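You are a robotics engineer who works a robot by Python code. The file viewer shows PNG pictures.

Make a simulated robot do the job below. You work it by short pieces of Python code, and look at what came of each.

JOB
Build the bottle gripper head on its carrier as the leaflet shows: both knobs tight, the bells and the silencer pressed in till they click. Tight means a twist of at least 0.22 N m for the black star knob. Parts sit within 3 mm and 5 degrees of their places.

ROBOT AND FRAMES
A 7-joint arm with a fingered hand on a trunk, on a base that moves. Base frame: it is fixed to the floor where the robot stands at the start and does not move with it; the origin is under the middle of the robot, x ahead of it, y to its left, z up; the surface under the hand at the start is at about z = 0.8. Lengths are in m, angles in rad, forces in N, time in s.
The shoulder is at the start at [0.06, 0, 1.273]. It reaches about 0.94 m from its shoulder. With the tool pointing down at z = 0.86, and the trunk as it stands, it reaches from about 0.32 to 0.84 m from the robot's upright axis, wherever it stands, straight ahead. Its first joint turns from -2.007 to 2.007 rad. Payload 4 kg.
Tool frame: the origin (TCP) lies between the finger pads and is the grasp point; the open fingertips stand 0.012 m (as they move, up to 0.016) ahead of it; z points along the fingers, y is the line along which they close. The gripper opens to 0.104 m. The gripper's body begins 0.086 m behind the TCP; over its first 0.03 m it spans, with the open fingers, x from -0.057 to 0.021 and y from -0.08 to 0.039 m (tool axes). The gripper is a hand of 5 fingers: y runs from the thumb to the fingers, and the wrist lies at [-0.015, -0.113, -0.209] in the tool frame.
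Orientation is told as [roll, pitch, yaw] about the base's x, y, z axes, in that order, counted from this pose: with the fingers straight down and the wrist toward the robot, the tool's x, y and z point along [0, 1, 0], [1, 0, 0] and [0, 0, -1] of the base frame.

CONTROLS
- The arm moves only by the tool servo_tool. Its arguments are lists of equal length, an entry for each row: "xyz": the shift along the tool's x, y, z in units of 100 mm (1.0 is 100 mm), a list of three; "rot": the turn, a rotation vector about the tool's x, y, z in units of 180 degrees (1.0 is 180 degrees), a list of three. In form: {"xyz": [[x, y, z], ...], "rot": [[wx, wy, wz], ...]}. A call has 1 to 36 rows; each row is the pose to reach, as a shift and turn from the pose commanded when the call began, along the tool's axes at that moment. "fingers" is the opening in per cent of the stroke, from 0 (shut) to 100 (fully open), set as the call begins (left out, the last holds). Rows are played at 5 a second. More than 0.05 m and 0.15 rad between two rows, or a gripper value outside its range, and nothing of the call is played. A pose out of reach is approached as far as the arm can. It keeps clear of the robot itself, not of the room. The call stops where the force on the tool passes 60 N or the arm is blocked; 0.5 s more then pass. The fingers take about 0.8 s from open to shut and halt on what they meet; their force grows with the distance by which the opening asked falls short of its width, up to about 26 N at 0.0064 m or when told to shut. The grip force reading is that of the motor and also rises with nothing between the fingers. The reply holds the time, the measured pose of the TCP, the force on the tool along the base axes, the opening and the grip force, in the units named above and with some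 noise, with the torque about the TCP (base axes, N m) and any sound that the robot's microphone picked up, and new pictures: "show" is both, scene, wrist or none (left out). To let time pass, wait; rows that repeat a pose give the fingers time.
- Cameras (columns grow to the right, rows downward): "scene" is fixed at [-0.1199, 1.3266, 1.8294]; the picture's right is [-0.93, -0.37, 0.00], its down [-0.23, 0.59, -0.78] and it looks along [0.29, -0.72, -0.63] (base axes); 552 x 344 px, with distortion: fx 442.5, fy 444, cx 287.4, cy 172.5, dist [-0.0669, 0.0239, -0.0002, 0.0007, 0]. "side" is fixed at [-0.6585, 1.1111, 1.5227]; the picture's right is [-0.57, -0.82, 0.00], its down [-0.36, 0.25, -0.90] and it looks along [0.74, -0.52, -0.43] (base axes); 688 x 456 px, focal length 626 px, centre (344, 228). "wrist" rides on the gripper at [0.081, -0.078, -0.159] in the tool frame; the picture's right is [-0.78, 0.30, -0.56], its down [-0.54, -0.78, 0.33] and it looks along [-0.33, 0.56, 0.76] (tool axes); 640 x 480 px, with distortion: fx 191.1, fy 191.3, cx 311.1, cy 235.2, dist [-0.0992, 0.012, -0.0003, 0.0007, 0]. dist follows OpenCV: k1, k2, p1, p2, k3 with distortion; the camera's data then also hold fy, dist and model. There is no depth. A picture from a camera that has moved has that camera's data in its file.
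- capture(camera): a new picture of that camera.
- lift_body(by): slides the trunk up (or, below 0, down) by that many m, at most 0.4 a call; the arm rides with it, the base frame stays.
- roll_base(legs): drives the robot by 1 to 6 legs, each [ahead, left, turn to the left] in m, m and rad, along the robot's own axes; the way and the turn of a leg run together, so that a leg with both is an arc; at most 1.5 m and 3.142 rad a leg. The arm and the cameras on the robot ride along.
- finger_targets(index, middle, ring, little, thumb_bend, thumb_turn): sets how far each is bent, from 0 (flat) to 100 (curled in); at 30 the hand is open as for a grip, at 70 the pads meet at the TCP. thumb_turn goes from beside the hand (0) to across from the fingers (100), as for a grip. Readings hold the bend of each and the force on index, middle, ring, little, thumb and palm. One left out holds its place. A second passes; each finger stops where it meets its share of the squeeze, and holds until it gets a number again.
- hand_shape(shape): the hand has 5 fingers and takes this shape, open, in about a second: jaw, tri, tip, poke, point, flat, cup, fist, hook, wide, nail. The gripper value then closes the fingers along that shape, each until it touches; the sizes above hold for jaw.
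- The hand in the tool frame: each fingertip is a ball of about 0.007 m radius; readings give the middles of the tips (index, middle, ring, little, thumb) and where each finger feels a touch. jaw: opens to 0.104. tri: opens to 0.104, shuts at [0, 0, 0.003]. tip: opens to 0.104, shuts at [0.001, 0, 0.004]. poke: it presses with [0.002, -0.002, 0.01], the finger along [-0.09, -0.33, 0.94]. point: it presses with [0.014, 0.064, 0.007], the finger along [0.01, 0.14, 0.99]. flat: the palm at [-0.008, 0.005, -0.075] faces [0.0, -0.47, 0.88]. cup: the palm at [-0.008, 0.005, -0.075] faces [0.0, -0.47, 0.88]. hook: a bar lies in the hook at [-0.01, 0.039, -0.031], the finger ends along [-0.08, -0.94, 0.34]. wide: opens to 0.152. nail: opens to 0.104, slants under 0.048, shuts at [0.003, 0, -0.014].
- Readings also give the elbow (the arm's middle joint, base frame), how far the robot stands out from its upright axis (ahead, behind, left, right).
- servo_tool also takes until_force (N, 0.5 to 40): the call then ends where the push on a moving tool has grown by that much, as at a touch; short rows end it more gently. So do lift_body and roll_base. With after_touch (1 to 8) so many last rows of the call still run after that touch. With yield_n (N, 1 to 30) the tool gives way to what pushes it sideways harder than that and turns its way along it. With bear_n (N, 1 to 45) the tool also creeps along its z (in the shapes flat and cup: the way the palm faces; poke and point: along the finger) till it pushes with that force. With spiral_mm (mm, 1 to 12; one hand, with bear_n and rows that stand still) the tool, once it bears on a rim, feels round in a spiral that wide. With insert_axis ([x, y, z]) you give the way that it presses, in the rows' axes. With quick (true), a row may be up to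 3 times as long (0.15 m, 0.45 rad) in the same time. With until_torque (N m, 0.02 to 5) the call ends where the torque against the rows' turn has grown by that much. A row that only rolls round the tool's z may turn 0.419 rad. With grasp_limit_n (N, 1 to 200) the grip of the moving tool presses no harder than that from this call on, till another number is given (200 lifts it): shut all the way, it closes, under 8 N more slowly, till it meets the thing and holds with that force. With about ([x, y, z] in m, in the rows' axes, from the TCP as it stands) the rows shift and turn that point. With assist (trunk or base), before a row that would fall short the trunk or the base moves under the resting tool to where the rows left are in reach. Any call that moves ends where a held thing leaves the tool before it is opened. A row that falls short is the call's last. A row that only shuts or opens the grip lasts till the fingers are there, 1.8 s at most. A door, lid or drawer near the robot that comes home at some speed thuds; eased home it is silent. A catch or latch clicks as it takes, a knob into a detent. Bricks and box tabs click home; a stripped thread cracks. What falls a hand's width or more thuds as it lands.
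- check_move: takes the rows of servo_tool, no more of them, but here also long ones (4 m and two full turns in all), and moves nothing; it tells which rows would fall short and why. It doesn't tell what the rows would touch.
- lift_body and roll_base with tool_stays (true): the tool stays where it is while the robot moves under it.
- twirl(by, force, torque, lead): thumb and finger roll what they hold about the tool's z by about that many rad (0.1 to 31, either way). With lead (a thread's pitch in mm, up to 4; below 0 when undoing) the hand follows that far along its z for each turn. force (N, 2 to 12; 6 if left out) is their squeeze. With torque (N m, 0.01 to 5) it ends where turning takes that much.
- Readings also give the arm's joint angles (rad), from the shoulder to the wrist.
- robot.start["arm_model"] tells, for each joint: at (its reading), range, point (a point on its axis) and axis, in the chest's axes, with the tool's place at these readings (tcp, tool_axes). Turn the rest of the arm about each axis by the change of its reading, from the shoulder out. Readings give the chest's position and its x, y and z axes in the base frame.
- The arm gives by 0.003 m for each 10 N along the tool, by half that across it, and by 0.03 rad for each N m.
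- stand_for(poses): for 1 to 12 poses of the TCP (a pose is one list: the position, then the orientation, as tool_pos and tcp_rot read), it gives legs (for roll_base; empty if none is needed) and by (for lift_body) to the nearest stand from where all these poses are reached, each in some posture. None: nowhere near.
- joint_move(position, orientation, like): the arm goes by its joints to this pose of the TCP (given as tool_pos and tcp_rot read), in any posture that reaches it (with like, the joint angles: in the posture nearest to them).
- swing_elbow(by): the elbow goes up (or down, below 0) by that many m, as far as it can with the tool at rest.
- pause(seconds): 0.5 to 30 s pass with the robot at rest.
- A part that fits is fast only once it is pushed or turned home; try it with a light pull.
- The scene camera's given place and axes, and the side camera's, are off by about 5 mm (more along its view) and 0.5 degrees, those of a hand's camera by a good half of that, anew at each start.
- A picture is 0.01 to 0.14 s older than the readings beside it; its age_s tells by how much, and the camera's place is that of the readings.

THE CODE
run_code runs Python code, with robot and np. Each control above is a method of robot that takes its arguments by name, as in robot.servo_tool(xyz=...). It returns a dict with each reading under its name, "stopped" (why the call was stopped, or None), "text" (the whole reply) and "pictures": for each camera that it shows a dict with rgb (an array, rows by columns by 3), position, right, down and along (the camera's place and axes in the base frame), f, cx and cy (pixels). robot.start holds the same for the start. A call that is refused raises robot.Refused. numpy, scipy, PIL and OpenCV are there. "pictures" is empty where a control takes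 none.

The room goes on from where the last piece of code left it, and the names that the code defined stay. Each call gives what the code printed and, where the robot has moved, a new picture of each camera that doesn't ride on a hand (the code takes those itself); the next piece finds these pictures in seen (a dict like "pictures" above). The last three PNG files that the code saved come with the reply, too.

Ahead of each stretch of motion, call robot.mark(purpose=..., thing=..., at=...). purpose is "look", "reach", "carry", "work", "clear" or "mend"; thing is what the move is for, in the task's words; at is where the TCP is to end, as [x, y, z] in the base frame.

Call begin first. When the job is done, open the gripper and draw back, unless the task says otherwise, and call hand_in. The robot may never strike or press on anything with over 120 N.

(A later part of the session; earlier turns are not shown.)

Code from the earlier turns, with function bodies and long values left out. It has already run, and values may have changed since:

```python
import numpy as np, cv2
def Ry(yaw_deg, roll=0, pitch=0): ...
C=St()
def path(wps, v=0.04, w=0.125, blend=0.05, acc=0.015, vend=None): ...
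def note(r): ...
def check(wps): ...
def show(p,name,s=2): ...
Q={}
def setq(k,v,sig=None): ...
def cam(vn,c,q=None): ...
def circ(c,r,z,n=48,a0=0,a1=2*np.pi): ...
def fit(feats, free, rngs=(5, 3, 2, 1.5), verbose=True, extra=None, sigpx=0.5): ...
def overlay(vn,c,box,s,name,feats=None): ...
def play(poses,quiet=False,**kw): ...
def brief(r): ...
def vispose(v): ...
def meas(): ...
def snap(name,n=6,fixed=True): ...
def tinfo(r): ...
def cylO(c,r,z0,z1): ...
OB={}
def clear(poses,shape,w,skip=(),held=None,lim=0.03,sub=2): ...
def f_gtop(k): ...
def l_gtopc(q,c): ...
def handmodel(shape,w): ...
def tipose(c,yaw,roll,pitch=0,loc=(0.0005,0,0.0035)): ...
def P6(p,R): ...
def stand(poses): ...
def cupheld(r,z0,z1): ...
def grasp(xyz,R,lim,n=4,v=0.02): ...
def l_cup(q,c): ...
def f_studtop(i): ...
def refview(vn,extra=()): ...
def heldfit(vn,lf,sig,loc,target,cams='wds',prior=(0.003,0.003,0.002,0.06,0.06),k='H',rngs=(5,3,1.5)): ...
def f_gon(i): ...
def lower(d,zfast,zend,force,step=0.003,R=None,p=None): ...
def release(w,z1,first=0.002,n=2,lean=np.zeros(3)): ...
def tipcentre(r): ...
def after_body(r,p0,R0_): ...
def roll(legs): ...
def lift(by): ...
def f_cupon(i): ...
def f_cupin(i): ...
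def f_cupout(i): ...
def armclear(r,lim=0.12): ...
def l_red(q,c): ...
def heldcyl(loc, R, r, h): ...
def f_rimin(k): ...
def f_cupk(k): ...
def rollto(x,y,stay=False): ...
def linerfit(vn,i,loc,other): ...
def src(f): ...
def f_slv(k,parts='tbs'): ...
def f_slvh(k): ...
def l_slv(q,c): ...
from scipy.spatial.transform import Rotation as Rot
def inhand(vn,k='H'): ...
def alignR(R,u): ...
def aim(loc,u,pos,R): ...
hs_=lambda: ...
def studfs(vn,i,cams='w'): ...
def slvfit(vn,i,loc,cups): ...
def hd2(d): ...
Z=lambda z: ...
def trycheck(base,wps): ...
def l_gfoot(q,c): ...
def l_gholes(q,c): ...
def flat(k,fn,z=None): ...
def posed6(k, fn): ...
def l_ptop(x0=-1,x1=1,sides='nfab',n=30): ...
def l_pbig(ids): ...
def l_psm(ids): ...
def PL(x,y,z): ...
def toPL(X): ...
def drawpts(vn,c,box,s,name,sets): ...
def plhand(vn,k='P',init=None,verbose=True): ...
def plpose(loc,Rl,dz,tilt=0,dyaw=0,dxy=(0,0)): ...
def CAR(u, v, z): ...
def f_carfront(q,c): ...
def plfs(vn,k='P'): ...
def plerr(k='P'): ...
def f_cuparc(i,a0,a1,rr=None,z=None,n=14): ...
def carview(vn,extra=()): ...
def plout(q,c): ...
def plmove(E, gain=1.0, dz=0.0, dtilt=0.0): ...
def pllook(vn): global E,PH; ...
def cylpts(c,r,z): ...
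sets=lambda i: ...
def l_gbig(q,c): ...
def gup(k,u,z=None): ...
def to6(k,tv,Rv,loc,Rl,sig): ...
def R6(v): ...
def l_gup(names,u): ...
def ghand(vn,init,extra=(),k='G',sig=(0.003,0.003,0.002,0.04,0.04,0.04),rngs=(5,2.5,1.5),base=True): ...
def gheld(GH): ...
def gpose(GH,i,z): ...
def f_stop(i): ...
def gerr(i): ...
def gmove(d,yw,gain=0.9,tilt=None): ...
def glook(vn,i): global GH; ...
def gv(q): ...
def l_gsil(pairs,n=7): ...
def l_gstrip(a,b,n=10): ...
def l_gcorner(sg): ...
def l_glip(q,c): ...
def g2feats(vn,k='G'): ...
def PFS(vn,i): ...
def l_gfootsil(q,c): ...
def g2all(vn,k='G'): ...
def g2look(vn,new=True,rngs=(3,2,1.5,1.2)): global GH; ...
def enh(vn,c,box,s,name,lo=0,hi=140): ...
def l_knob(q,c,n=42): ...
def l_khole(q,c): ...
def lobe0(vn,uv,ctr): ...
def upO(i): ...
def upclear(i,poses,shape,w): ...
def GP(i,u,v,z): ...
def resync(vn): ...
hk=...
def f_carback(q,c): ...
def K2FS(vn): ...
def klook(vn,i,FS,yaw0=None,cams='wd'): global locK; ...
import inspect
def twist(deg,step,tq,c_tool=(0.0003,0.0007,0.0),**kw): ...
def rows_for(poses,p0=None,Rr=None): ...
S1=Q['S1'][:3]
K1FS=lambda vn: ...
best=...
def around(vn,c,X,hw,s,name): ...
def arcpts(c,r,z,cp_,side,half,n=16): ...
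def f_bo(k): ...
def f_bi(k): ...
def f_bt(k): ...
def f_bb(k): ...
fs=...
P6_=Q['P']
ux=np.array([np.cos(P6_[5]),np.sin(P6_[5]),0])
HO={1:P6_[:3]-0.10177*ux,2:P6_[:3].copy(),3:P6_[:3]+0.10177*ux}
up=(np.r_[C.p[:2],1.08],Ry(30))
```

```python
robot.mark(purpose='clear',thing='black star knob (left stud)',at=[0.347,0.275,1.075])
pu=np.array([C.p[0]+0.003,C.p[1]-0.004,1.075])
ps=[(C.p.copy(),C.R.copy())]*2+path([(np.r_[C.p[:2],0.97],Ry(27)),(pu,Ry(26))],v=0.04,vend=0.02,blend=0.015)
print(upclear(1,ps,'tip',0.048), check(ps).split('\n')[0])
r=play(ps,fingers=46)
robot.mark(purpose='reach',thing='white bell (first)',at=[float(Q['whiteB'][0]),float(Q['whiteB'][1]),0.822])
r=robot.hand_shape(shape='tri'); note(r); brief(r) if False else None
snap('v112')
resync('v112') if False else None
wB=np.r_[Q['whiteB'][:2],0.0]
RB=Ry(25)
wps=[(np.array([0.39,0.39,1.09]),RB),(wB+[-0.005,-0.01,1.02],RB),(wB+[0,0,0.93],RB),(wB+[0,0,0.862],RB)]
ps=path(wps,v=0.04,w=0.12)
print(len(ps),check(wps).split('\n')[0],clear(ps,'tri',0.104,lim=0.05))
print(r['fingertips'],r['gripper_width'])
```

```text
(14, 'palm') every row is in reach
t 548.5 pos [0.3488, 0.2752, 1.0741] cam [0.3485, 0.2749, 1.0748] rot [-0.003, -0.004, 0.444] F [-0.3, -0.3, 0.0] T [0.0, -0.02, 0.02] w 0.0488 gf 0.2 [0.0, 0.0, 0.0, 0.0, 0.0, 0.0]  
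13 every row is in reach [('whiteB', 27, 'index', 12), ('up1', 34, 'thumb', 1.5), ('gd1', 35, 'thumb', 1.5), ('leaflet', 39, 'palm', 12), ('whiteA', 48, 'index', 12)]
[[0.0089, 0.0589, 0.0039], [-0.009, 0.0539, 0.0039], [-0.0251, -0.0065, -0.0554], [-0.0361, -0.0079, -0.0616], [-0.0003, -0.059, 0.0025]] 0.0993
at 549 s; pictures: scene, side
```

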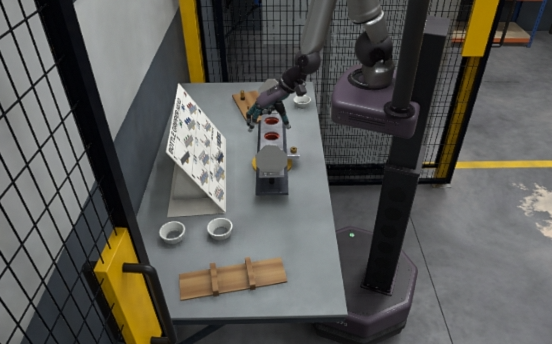

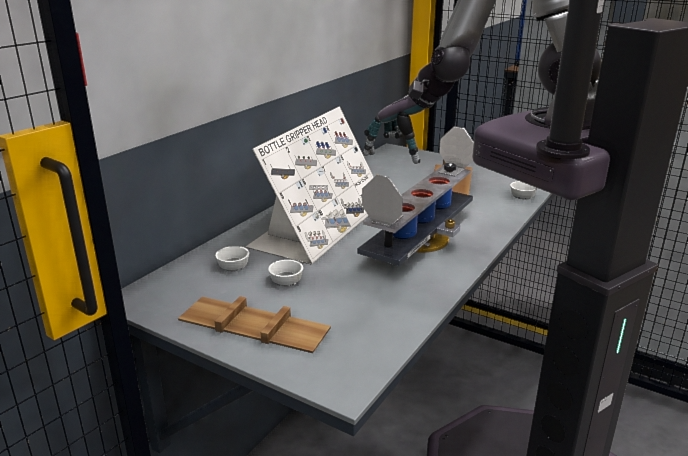

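```python
wps=[(np.array([0.385,0.385,1.10]),RB),(wB+[-0.008,-0.005,1.03],RB),(wB+[0,0,0.93],RB),(wB+[0,0,0.858],RB)]
ps=path(wps,v=0.04,w=0.12)
print(len(ps),clear(ps,'tri',0.104,lim=0.05))
r=play(ps,fingers=100)
snap('v113')
show(cam('v113','w'),'w.png')
```

```text
13 [('whiteB', 24, 'index', 12), ('leaflet', 38, 'palm', 12), ('up1', 38, 'thumb', 1), ('gd1', 39, 'thumb', 1), ('whiteA', 46, 'index', 12), ('table', 46, 'index', 12)]
t 552.6 pos [0.425, 0.5098, 0.8573] cam [0.4252, 0.5082, 0.8595] rot [0.004, 0.0, 0.427] F [0.9, 0.5, -1.0] T [0.04, 0.03, 0.01] w 0.0975 gf 0.0 [0.0, 0.0, 0.0, 0.0, 0.0, 0.1]
at 553 s; pictures: scene, side, w.png
```

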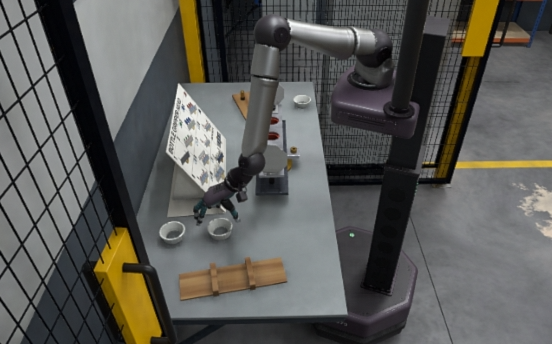

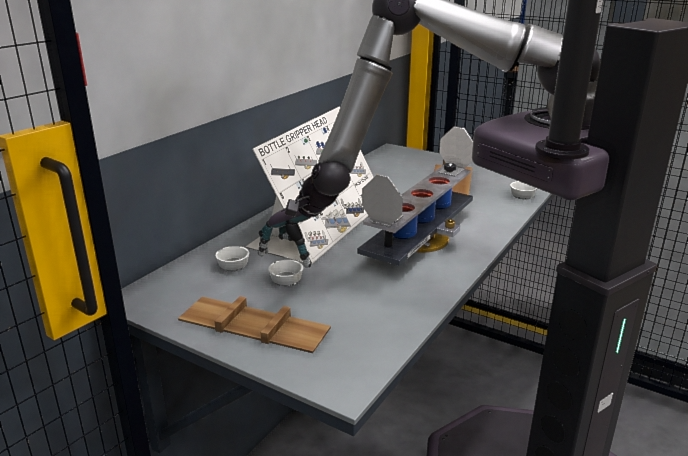

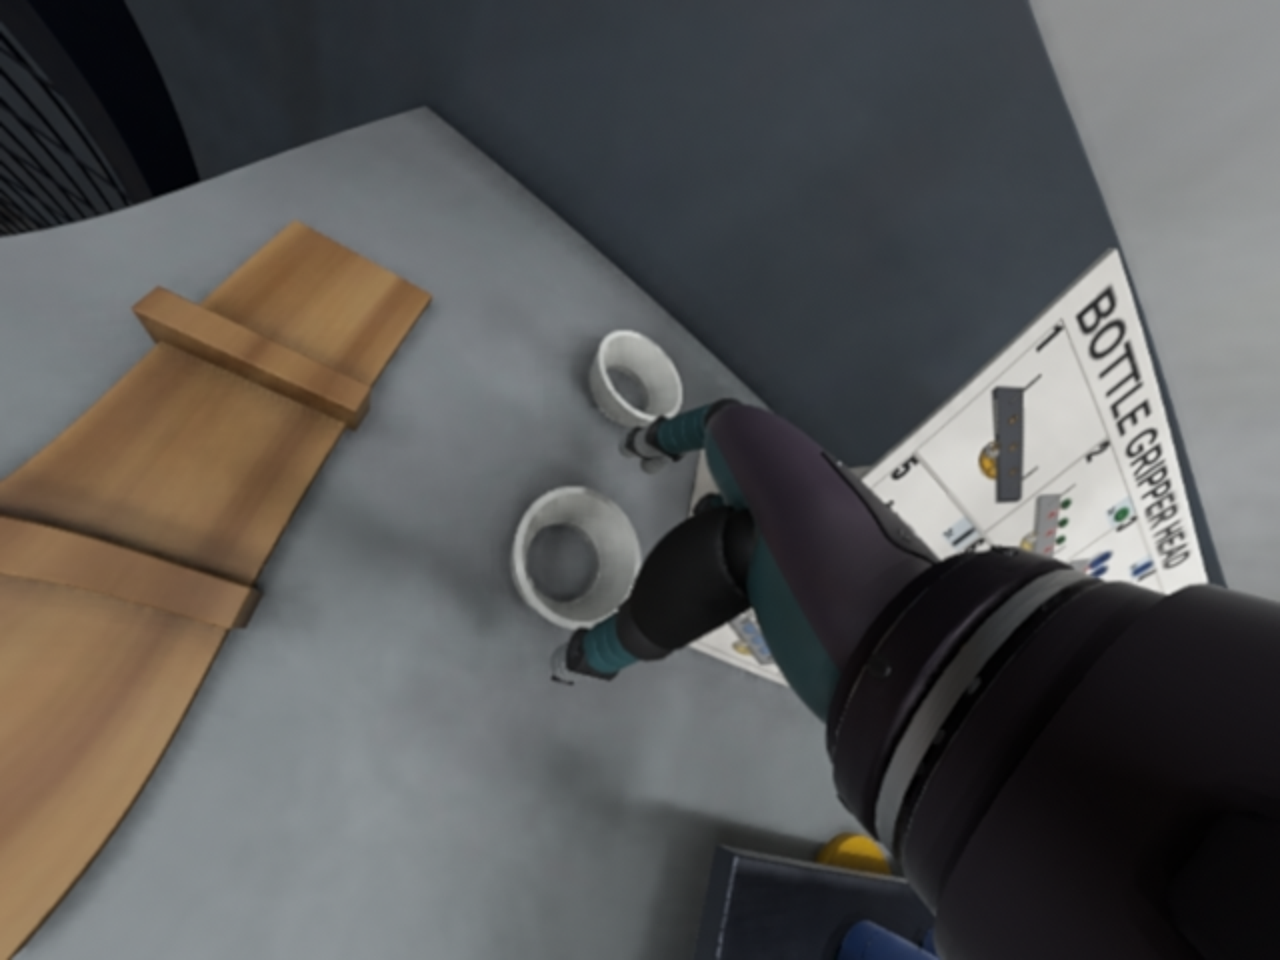

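```python
def l_bo(q,c,n=40): return circ(np.zeros(2),q['bd'][0],0.0,n)
def l_bt(q,c,n=24):
    X,N=circ(np.zeros(2),q['bd'][5],-(q['bd'][2]-q['bd'][6]),n); return X,-N
setq('B',np.r_[Q['whiteB'][:2],0.8297,0,0,0],(0.005,0.005,0.0005,1e-3,1e-3,1e-5))
fit([('v113','w',posed6('B',l_bo),'l'),('v113','w',posed6('B',l_bt),'l')],['B'],rngs=(4,2,1.2))
overlay('v113','w',(245,232,335,322),10,'a.png')
pv,Rv=vispose('v113'); print(pv,meas()[0],C.p,Rv.T@(Q['B'][:3]-pv))
```

```text
n 48 med|e| 0.202
  B [ 4.231e-01  5.087e-01  8.303e-01 -1.000e-04 -2.000e-04 -0.000e+00] +- [0.2 0.2 0.4 1.  1.  0. ]
[0.42508242 0.50932308 0.85795937] [0.42506465 0.50933244 0.85796597] [0.42365457 0.50952546 0.858     ] [ 0.00017263 -0.00207003  0.02766757]
at 553 s; pictures: a.png
```

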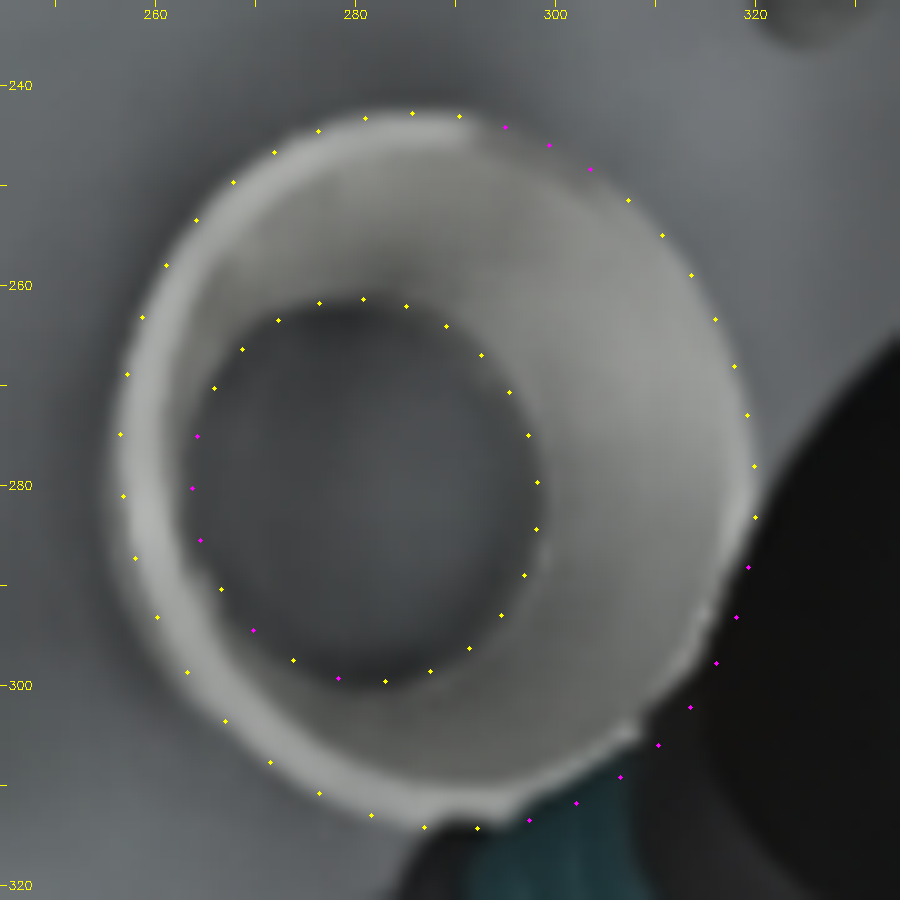

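```python
r=grasp(np.r_[Q['B'][:2],0.824]+RB@np.array([0,0.0005,0]),RB,14)
snap('v114')
fit([('v114','w',posed6('B',l_bo),'l'),('v114','w',posed6('B',l_bt),'l')],['B'],rngs=(4,2,1.2))
overlay('v114','w',(255,222,355,322),9,'a.png')
pv,Rv=vispose('v114'); print(pv,meas()[0],C.p,Rv.T@(Q['B'][:3]-pv))
```

```text
t 558.7 pos [0.425, 0.5072, 0.8259] cam [0.424, 0.5067, 0.8256] rot [0.003, 0.0, 0.426] F [0.3, 0.4, 0.6] T [0.0, -0.02, 0.03] w 0.065 gf 13.9 [7.2, 5.5, 0.0, 0.0, 12.4, 0.1]  
    ['mean force: [0.01, -0.03, -0.1]', 'touch: [[0.0079, 0.0406, -0.003], [-0.0079, 0.0386, 0.0033], -, -, [-0.001, -0.0333, -0.0001]]']
  tip 0 [0.0087, 0.0446, 0.0043] touch-centre [-0.8 -4.  -7.3] 7.2
  tip 1 [-0.0093, 0.0446, 0.0042] touch-centre [ 1.4 -6.  -0.9] 5.5
  tip 4 [-0.0005, -0.0373, 0.0027] touch-centre [-0.5  4.  -2.8] 12.4
n 35 med|e| 0.245
  B [ 4.299e-01  5.095e-01  8.304e-01 -1.000e-04 -2.000e-04  0.000e+00] +- [0.3 0.2 0.4 1.  1.  0. ]
[0.42468391 0.50705426 0.82581328] [0.42468548 0.50705461 0.82581801] [0.42212179 0.50913149 0.824     ] [ 0.00012548  0.00578942 -0.00458337]
at 559 s; pictures: scene, side, a.png
```

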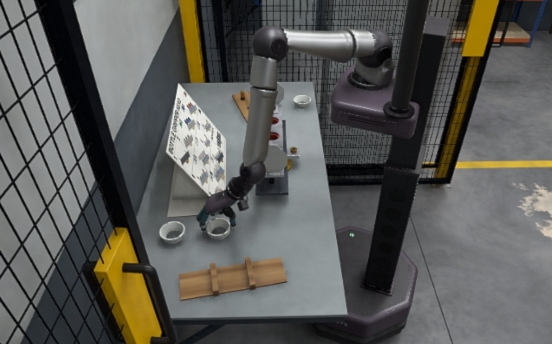

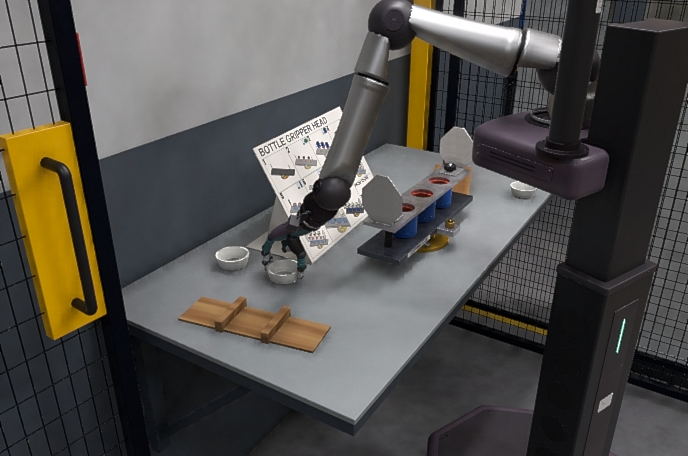

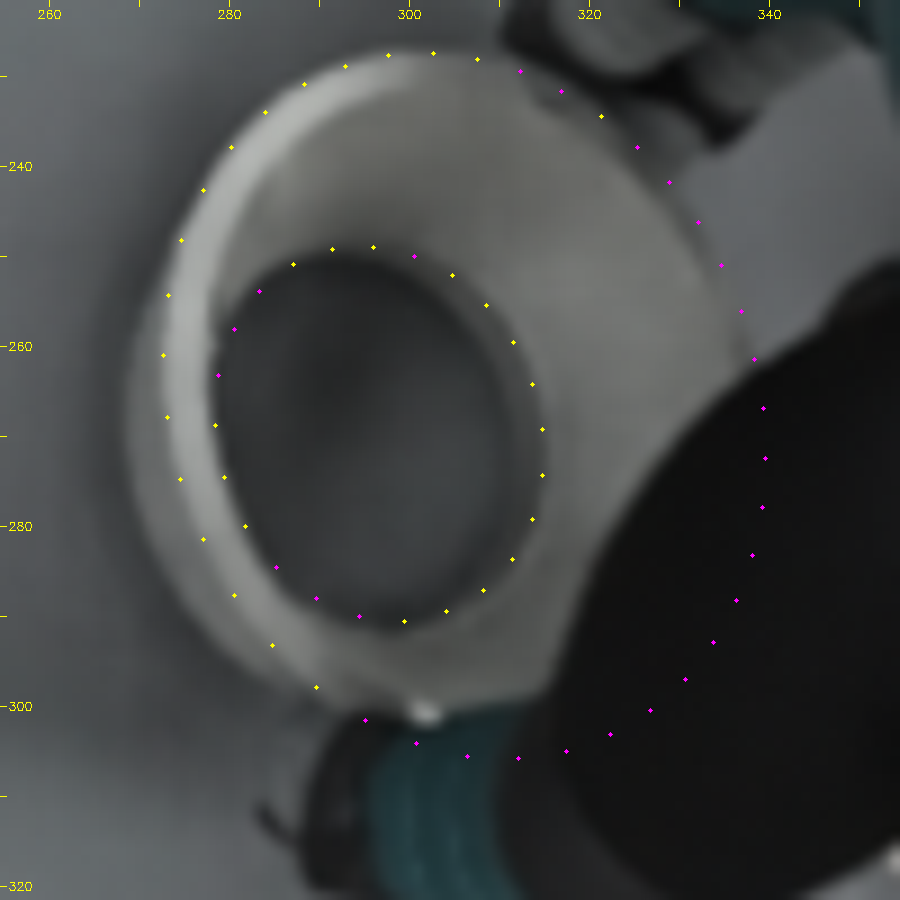

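```python
locB=Rv.T@(Q['B'][:3]-pv)
resync('v114')
a_=np.linspace(0,2*np.pi,16,endpoint=False)
def heldbell(loc):
    L=[np.r_[loc+np.array([r_*np.cos(a),r_*np.sin(a),dz]),0.003] for r_,dz in ((0.036,0.003),(0.030,0.022),(0.024,0.027)) for a in a_]
    return np.array(L)
hb_=heldbell(locB)
ZSEAT=0.92574+0.0297-0.0059     # rim height when seated
RH=Ry(25)
pH=np.r_[HO[1][:2],0.92574+0.0297+0.008]-RH@locB
wps=[(np.r_[C.p[:2],0.90],C.R),(np.array([0.412,0.495,1.05]),RH),(np.array([0.395,0.40,1.115]),RH),(np.array([0.375,0.26,1.11]),RH),(pH+[0,0,0.08],RH),(pH+[0,0,0.02],RH),(pH,RH)]
ps=path(wps,v=0.04,w=0.12,blend=0.04)
print(len(ps),check(wps).split('\n')[0],clear(ps,'tri',0.07,held=hb_,lim=0.05,skip=('whiteB','table')))
```

```text
18 every row is in reach [('plate', 7, 'held', 17), ('kn1', 17, 'held', 17), ('cup1', 17, 'held', 17), ('gd1', 19, 'held', 17), ('stud1', 26, 'held', 17), ('leaflet', 31, 'palm', 0), ('slv1', 35, 'held', 17), ('cup2', 41, 'held', 17), ('whiteA', 49, 'middle', 0), ('up1', 49, 'held', 10.5)]
at 559 s; pictures: scene, side
```

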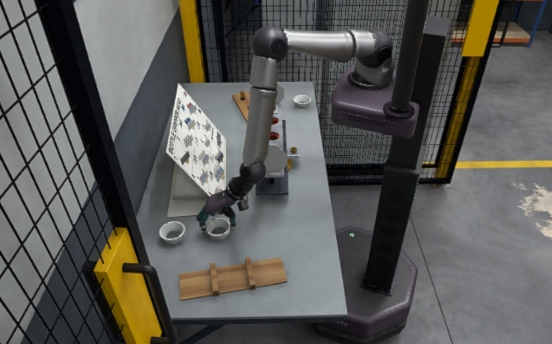

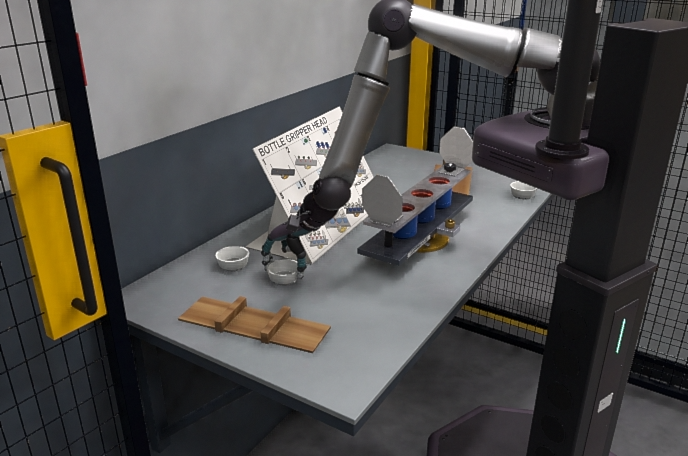

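```python
robot.mark(purpose='carry',thing='white bell (first)',at=[float(pH[0]),float(pH[1]),0.945])
r=play(ps)
tinfo(r)
snap('v115')
show(cam('v115','w'),'w.png')
around('v115','d',HO[1]+[0,0,0.02],32,13,'a.png')
around('v115','s',HO[1]+[0,0,0.02],32,13,'b.png')
```

```text
t 562.9 pos [0.3636, 0.2174, 0.9588] cam [0.3645, 0.2179, 0.9596] rot [-0.003, 0.0, 0.434] F [-0.1, -0.5, -0.6] T [0.01, -0.02, -0.01] w 0.0651 gf 13.8 [6.9, 5.6, 0.0, 0.1, 12.3, 0.0]  
    ['touch: [[0.0078, 0.0412, -0.0011], [-0.0079, 0.0393, 0.0033], -, -, [-0.0015, -0.0331, -0.0005]]']
  tip 0 [0.0087, 0.0446, 0.0043] touch-centre [-0.9 -3.4 -5.4] 6.9
  tip 1 [-0.0093, 0.0446, 0.0042] touch-centre [ 1.4 -5.3 -0.9] 5.6
  tip 4 [-0.0005, -0.0373, 0.0027] touch-centre [-1.   4.2 -3.2] 12.3
at 563 s; pictures: scene, side, w.png, a.png, b.png
```

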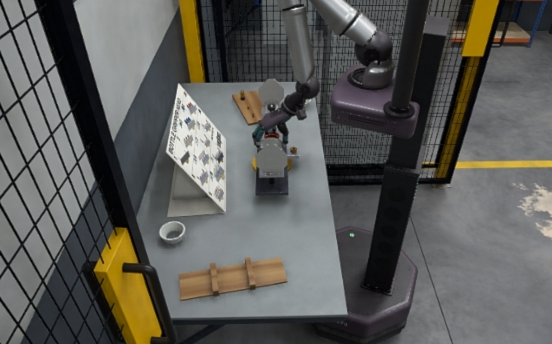

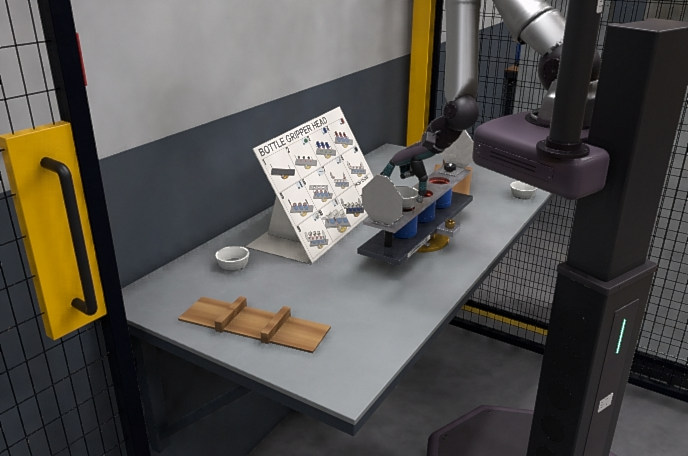

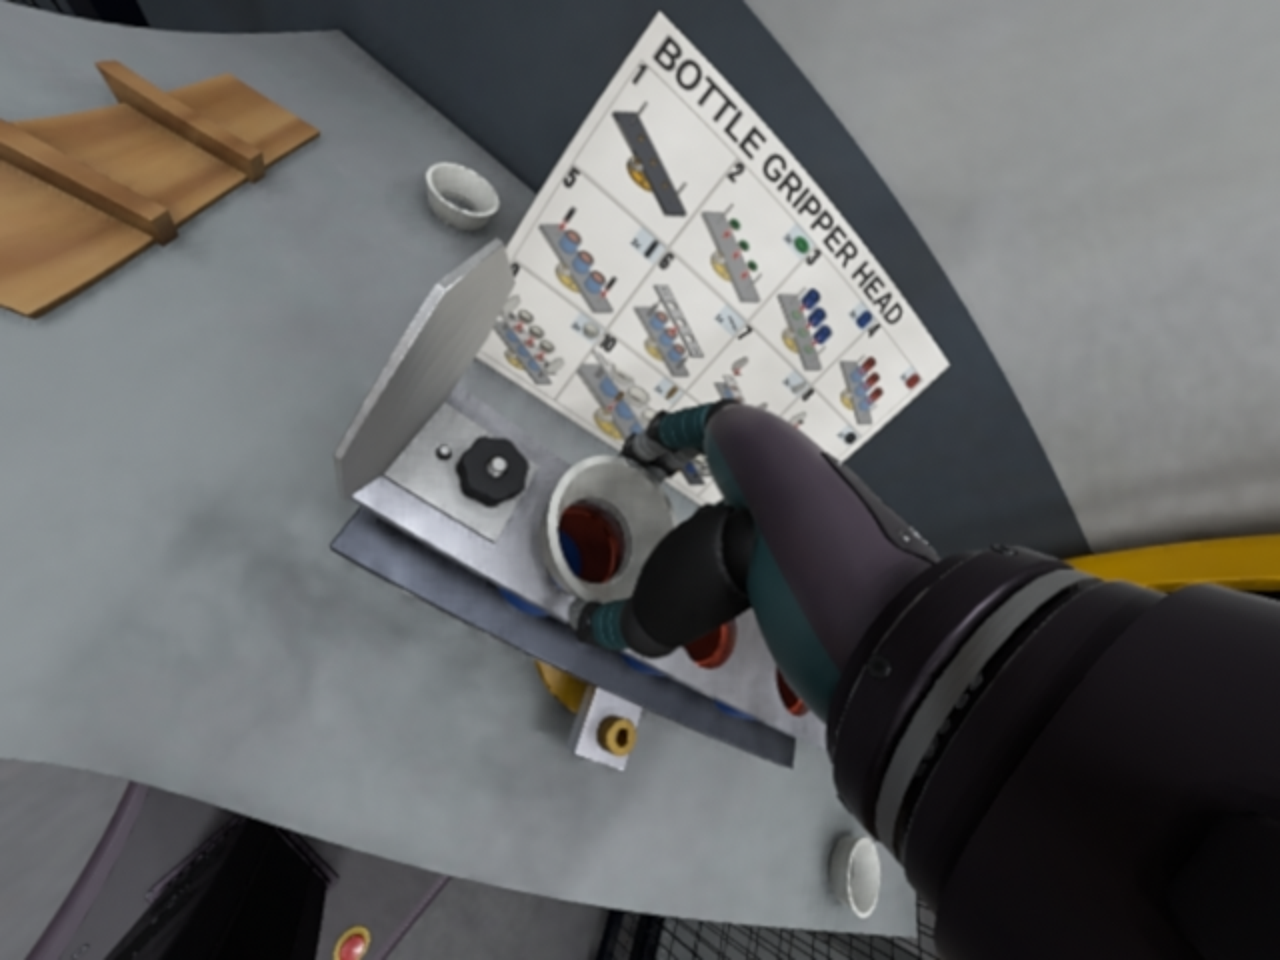

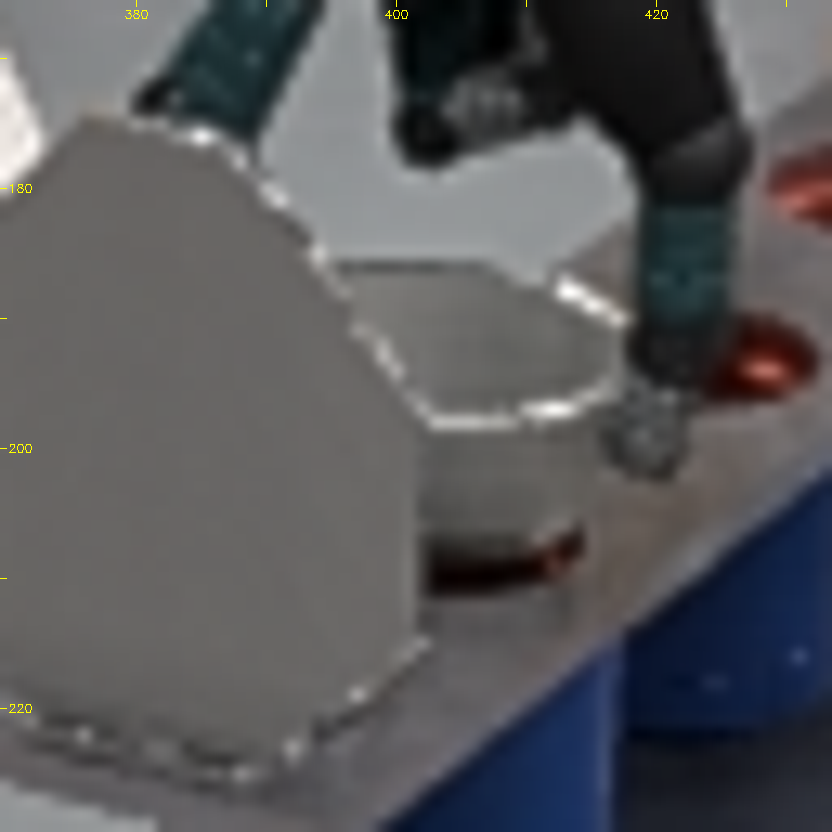

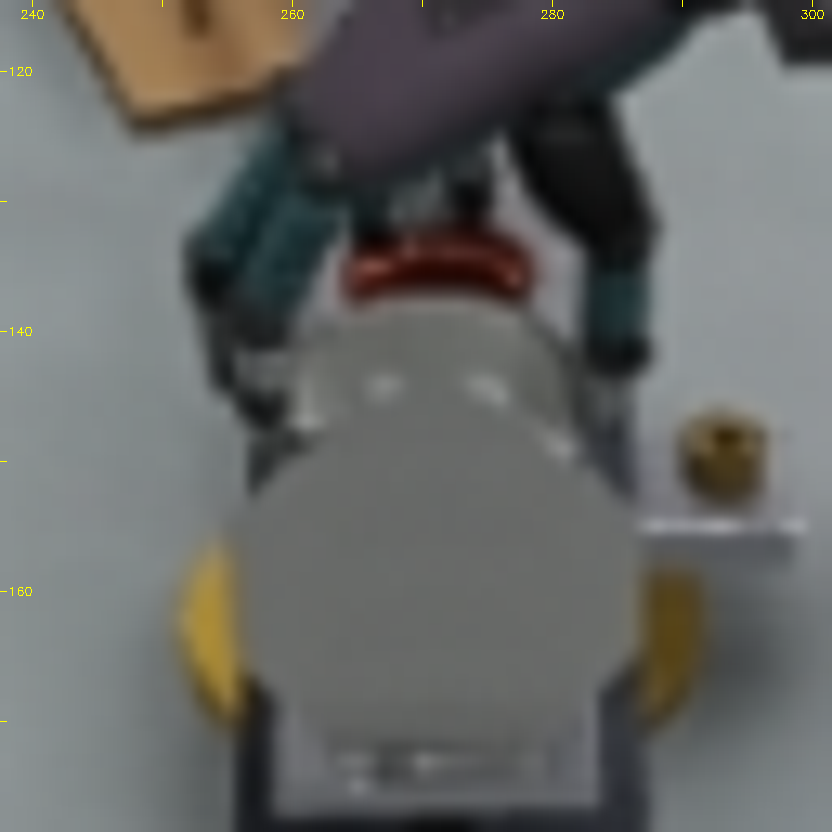

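```python
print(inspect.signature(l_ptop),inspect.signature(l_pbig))
# fixed knob 1 from v111
setq('K1',np.r_[best[1][:3],0,0,0.55],(0.0005,0.0005,0.0005,1e-4,1e-4,0.5))
FS=PFS('v115',1)
print([(f[1],f[3]) for f in FS])
fit(FS,['v_v115'],rngs=(3,1.5))
bb=None
for l0 in np.linspace(0,2*np.pi/7,8,endpoint=False):
    setq('K1',np.r_[S1[:2],0.9472,0,0,l0],(0.001,0.001,0.0005,1e-4,1e-4,0.3))
    fit([('v115','w',posed6('K1',l_knob),'k')],['K1'],rngs=(2,1.5),verbose=False)
    e=np.mean(np.abs(np.concatenate(fit.out)))
    if bb is None or e<bb[0]: bb=(e,Q['K1'].copy())
print(bb, bb[1][:3]-S1)
Q['K1']=bb[1]
pv,Rv=vispose('v115')
setq('B',np.r_[pv+Rv@locB,0,0,0],(0.003,0.003,0.002,0.04,0.04,1e-5))
BF=lambda vn:[(vn,'w',posed6('B',l_bo),'la'),(vn,'w',posed6('B',l_bt),'l')]
fit(BF('v115'),['B'],rngs=(2,1.2))
overlay('v115','w',(255,215,355,315),10,'a.png')
overlay('v115','w',(160,190,420,400),4,'b.png',feats=FS+[('v115','w',posed6('K1',l_knob),'k')])
print('in tool',Rv.T@(Q['B'][:3]-pv)*1000,'rim-hole',(Q['B'][:3]-HO[1])*1000)
```

```text
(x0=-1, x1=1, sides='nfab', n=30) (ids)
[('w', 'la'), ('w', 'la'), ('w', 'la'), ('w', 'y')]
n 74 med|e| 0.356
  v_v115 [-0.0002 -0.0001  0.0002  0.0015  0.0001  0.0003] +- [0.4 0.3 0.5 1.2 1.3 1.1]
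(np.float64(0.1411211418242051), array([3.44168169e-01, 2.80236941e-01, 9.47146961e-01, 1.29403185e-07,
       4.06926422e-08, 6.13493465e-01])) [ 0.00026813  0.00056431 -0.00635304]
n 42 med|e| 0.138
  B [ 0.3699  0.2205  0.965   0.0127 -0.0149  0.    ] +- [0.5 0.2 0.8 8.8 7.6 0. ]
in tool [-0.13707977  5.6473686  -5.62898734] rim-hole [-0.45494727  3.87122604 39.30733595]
at 563 s; pictures: a.png, b.png
```

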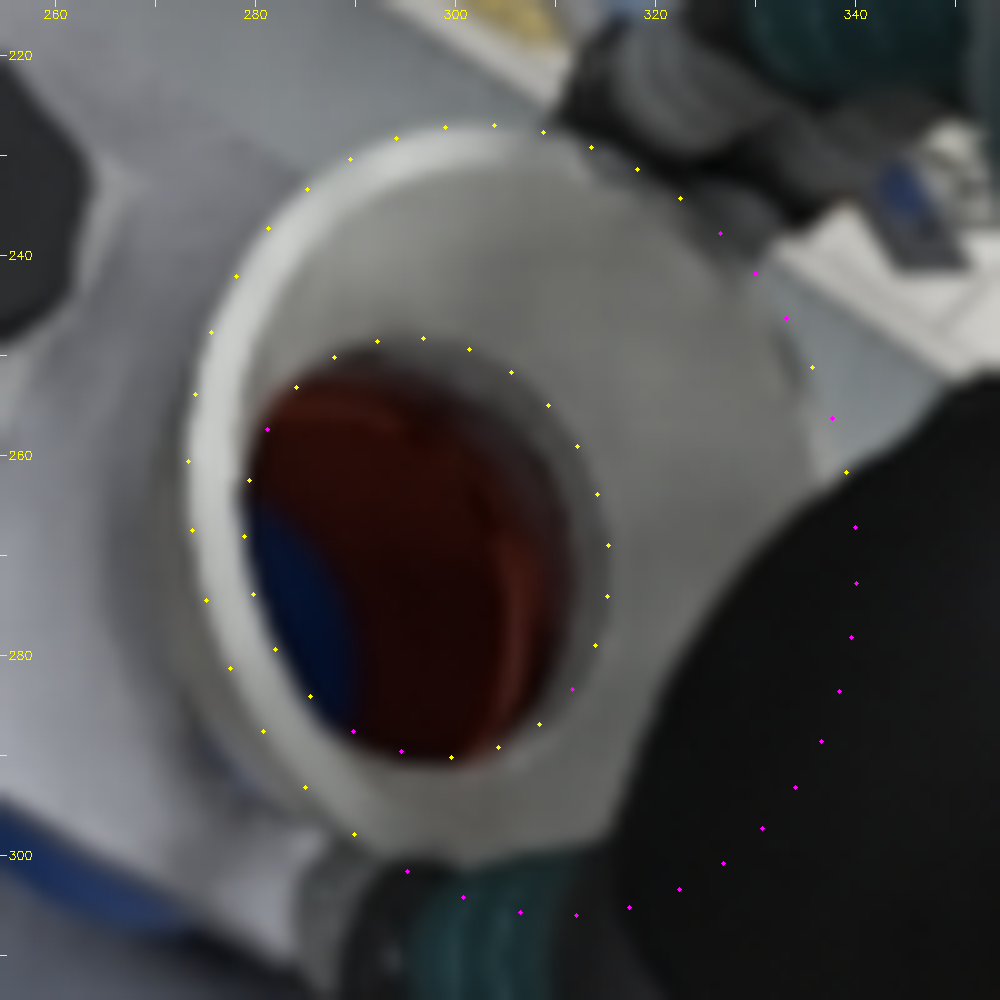

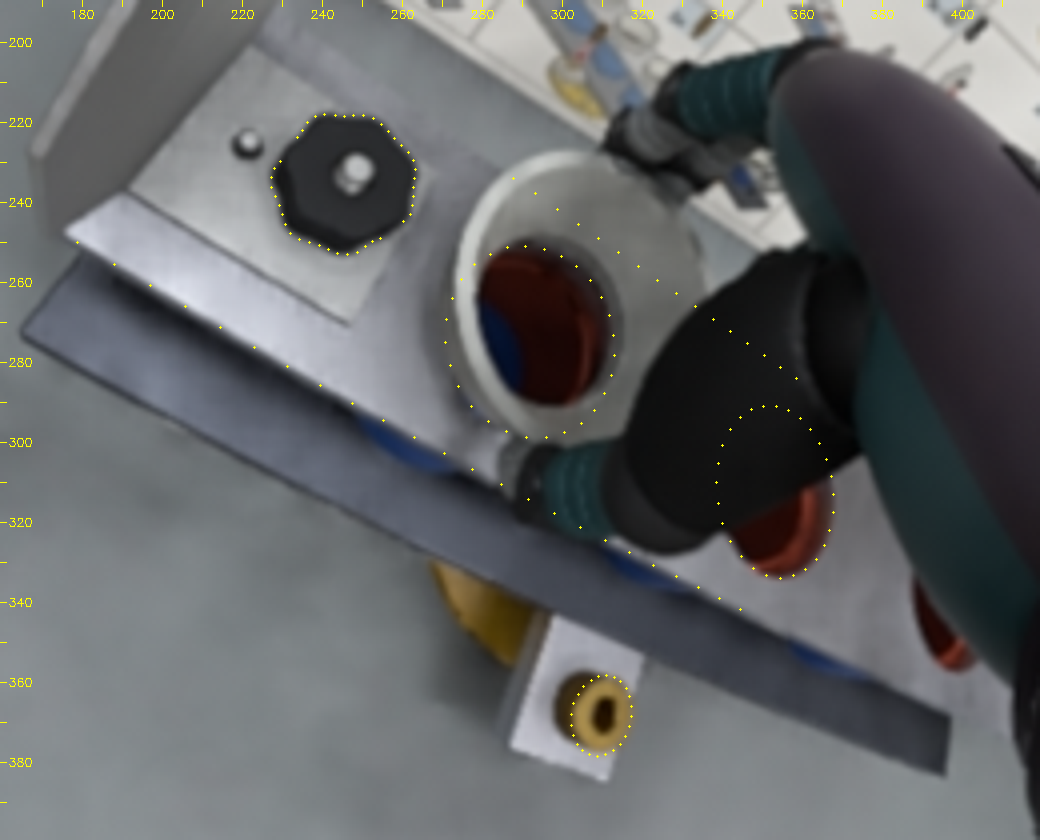

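```python
e=pv+Rv@locB-HO[1]; print(e*1000)
xy=C.p[:2]-0.85*e[:2]
z0=C.p[2]
ps=[(np.r_[C.p[:2]+(xy-C.p[:2])*f_,z0-dz],C.R.copy()) for f_,dz in ((0.6,0.001),(1,0.0025),(1,0.004))]
r=play(ps)
snap('v116')
def blook(vn,i,FS=None,draw=True):
    FS=FS or PFS(vn,1)+[(vn,'w',posed6('K1',l_knob),'k')]
    fit(FS,['v_'+vn],rngs=(3,1.5),verbose=False)
    pv,Rv=vispose(vn)
    setq('B',np.r_[pv+Rv@locB,0,0,0],(0.003,0.003,0.001,0.04,0.04,1e-5))
    fit(BF(vn),['B'],rngs=(2,1.2),verbose=False)
    if draw:
        overlay(vn,'w',(255,215,355,315),10,'a.png')
        overlay(vn,'w',(160,190,420,400),4,'b.png',feats=FS)
    Rb=Rot.from_rotvec([Q['B'][3],Q['B'][4],0]).as_matrix()
    foot=Q['B'][:3]+Rb@np.array([0,0,-0.0297])
    print('view',np.round(Q['v_'+vn]*1000,1),'in tool',np.round(Rv.T@(Q['B'][:3]-pv)*1000,1),'tilt',np.round(np.degrees(Q['B'][3:5]),1),'\n rim-hole',np.round((Q['B'][:3]-HO[i])*1000,1),'foot-hole',np.round((foot-HO[i])*1000,1),'by locB',np.round((pv+Rv@locB-HO[i])*1000,1))
    return foot-HO[i]
e=blook('v116',1)
```

```text
[-0.43388641  4.1660988  38.26089219]
t 563.9 pos [0.3654, 0.2142, 0.9558] cam [0.3655, 0.213, 0.9547] rot [-0.003, 0.002, 0.434] F [0.4, 0.6, 0.5] T [0.0, 0.02, 0.01] w 0.0651 gf 13.8 [7.1, 5.5, 0.0, 0.0, 12.0, 0.0]  
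    ['touch: [[0.0079, 0.0405, -0.0017], [-0.008, 0.0391, 0.0035], -, -, [-0.0006, -0.0328, -0.001]]']
view [ 0.  -1.7 -0.6 -0.5 -0.9  0.3] in tool [-0.1  5.8 -5.3] tilt [ 0.5 -0.8] 
 rim-hole [ 0.7  0.2 35.2] foot-hole [1.1 0.5 5.5] by locB [ 0.6  0.4 34.5]
at 564 s; pictures: scene, side, a.png, b.png
```

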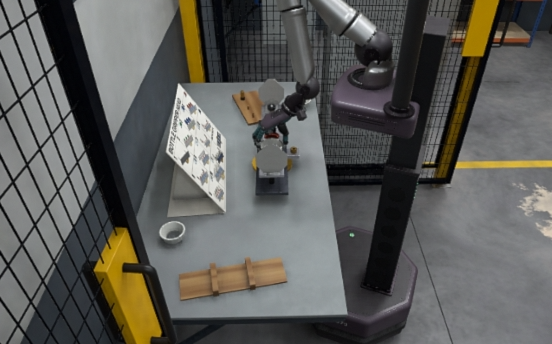

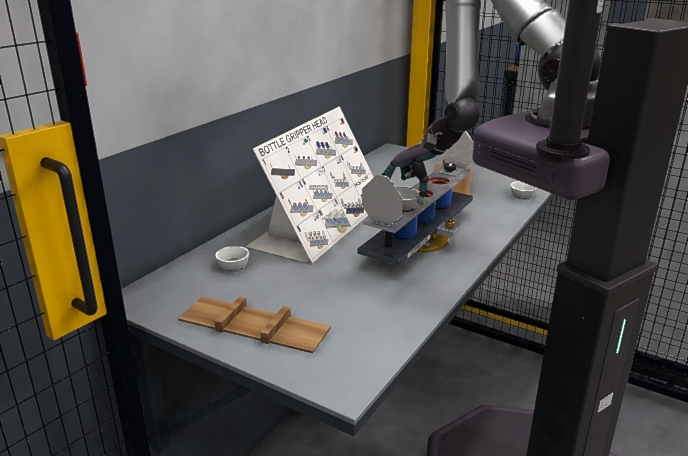

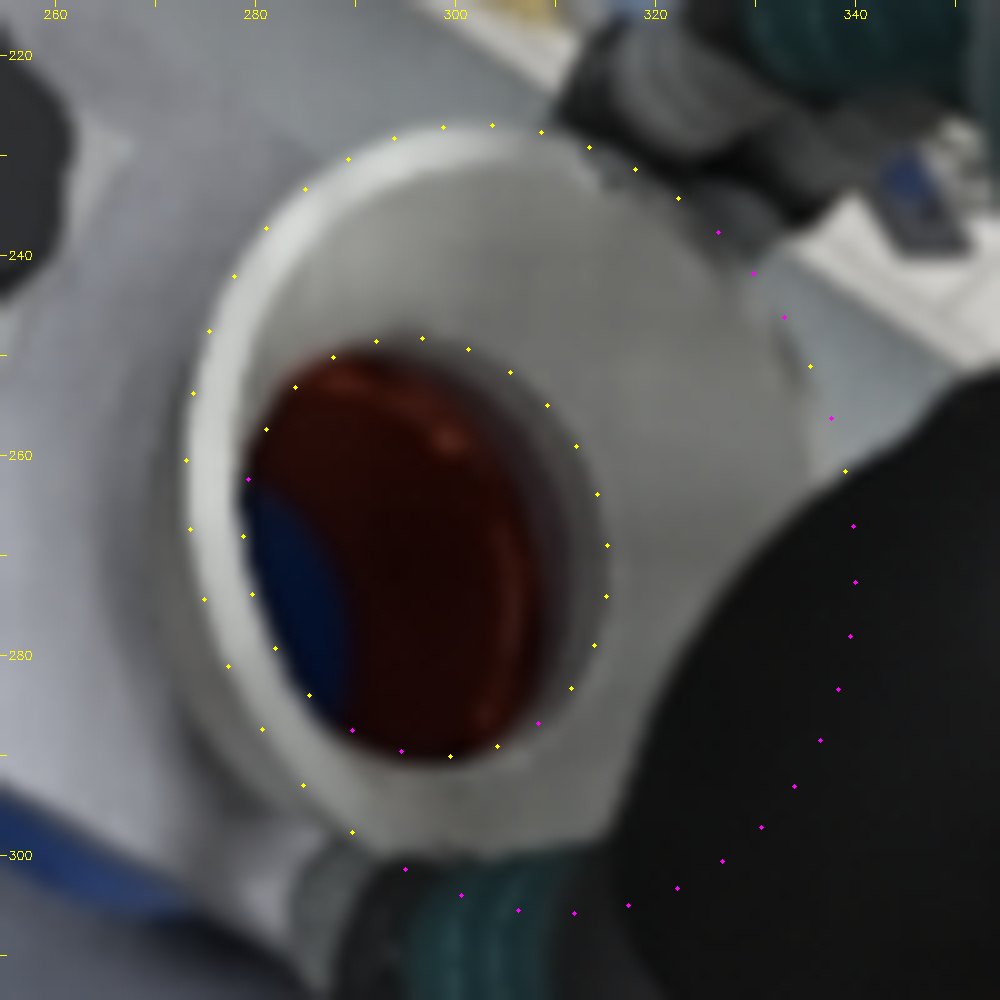

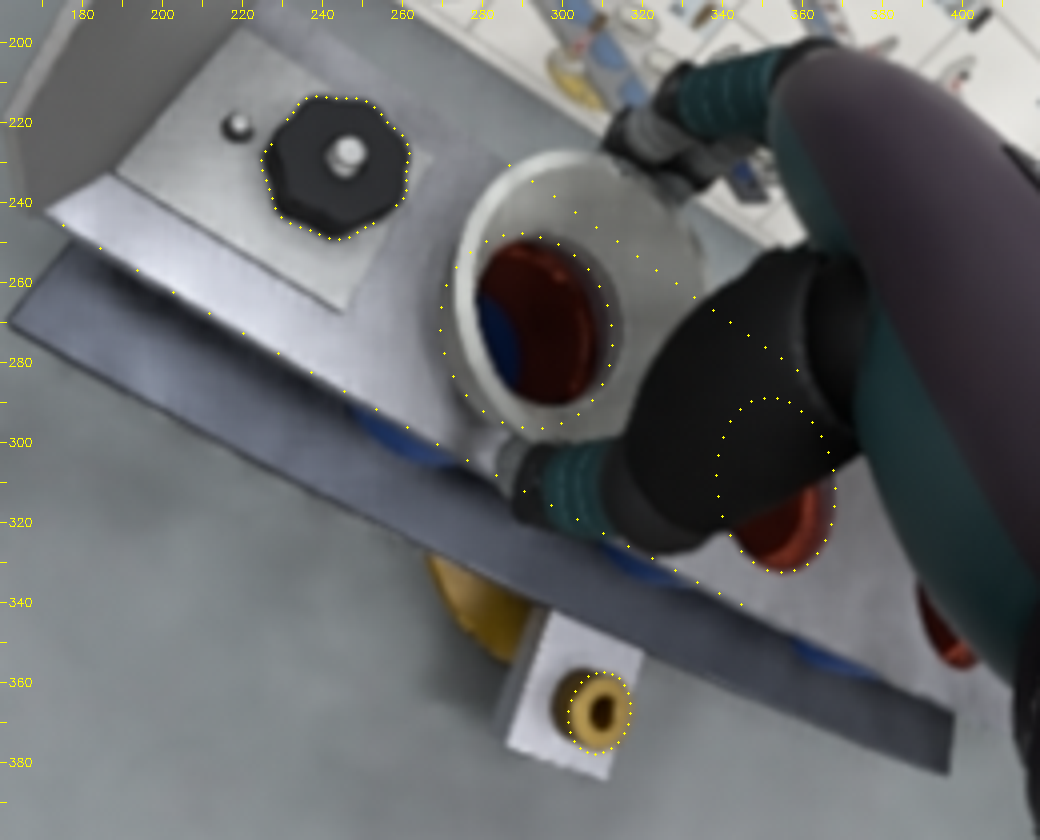

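```python
xy=C.p[:2]+np.array([-0.0004,-0.0002]); z0=C.p[2]
ps=[(np.r_[xy,z],C.R.copy()) for z in np.arange(z0-0.0015,0.939,-0.0015)]
r=play(ps,until_force=6)
tinfo(r)
snap('v117'); e=blook('v117',1)
```

```text
t 566.5 pos [0.3663, 0.2118, 0.9443] cam [0.3646, 0.2133, 0.9443] rot [-0.004, 0.002, 0.435] F [-1.4, 2.1, 0.2] T [-0.07, 0.04, 0.0] w 0.0654 gf 13.3 [6.7, 5.8, 0.0, 0.0, 12.5, 0.1] STOP: stopped in row 10: the force on the tool changed by as much as was asked; the commanded pose now lies on the row's line, as far along as the tool got
    ['touch: [[0.0081, 0.0416, -0.0026], [-0.0076, 0.0385, 0.0033], -, -, [0.0001, -0.0333, 0.0006]]', 'heard: snap']
  tip 0 [0.0087, 0.0446, 0.0043] touch-centre [-0.6 -3.  -6.9] 6.7
  tip 1 [-0.0093, 0.0446, 0.0042] touch-centre [ 1.7 -6.1 -0.9] 5.8
  tip 4 [0.0005, -0.0375, 0.0031] touch-centre [-0.4  4.2 -2.5] 12.5
view [ 0.4 -0.9  0.4  0.5 -0.8  0.2] in tool [ 0.5  5.8 -5.6] tilt [ 0.  -0.7] 
 rim-hole [ 0.3  0.2 24.3] foot-hole [ 0.7  0.2 -5.4] by locB [ 0.4 -0.2 23.3]
at 566 s; pictures: scene, side, a.png, b.png
```

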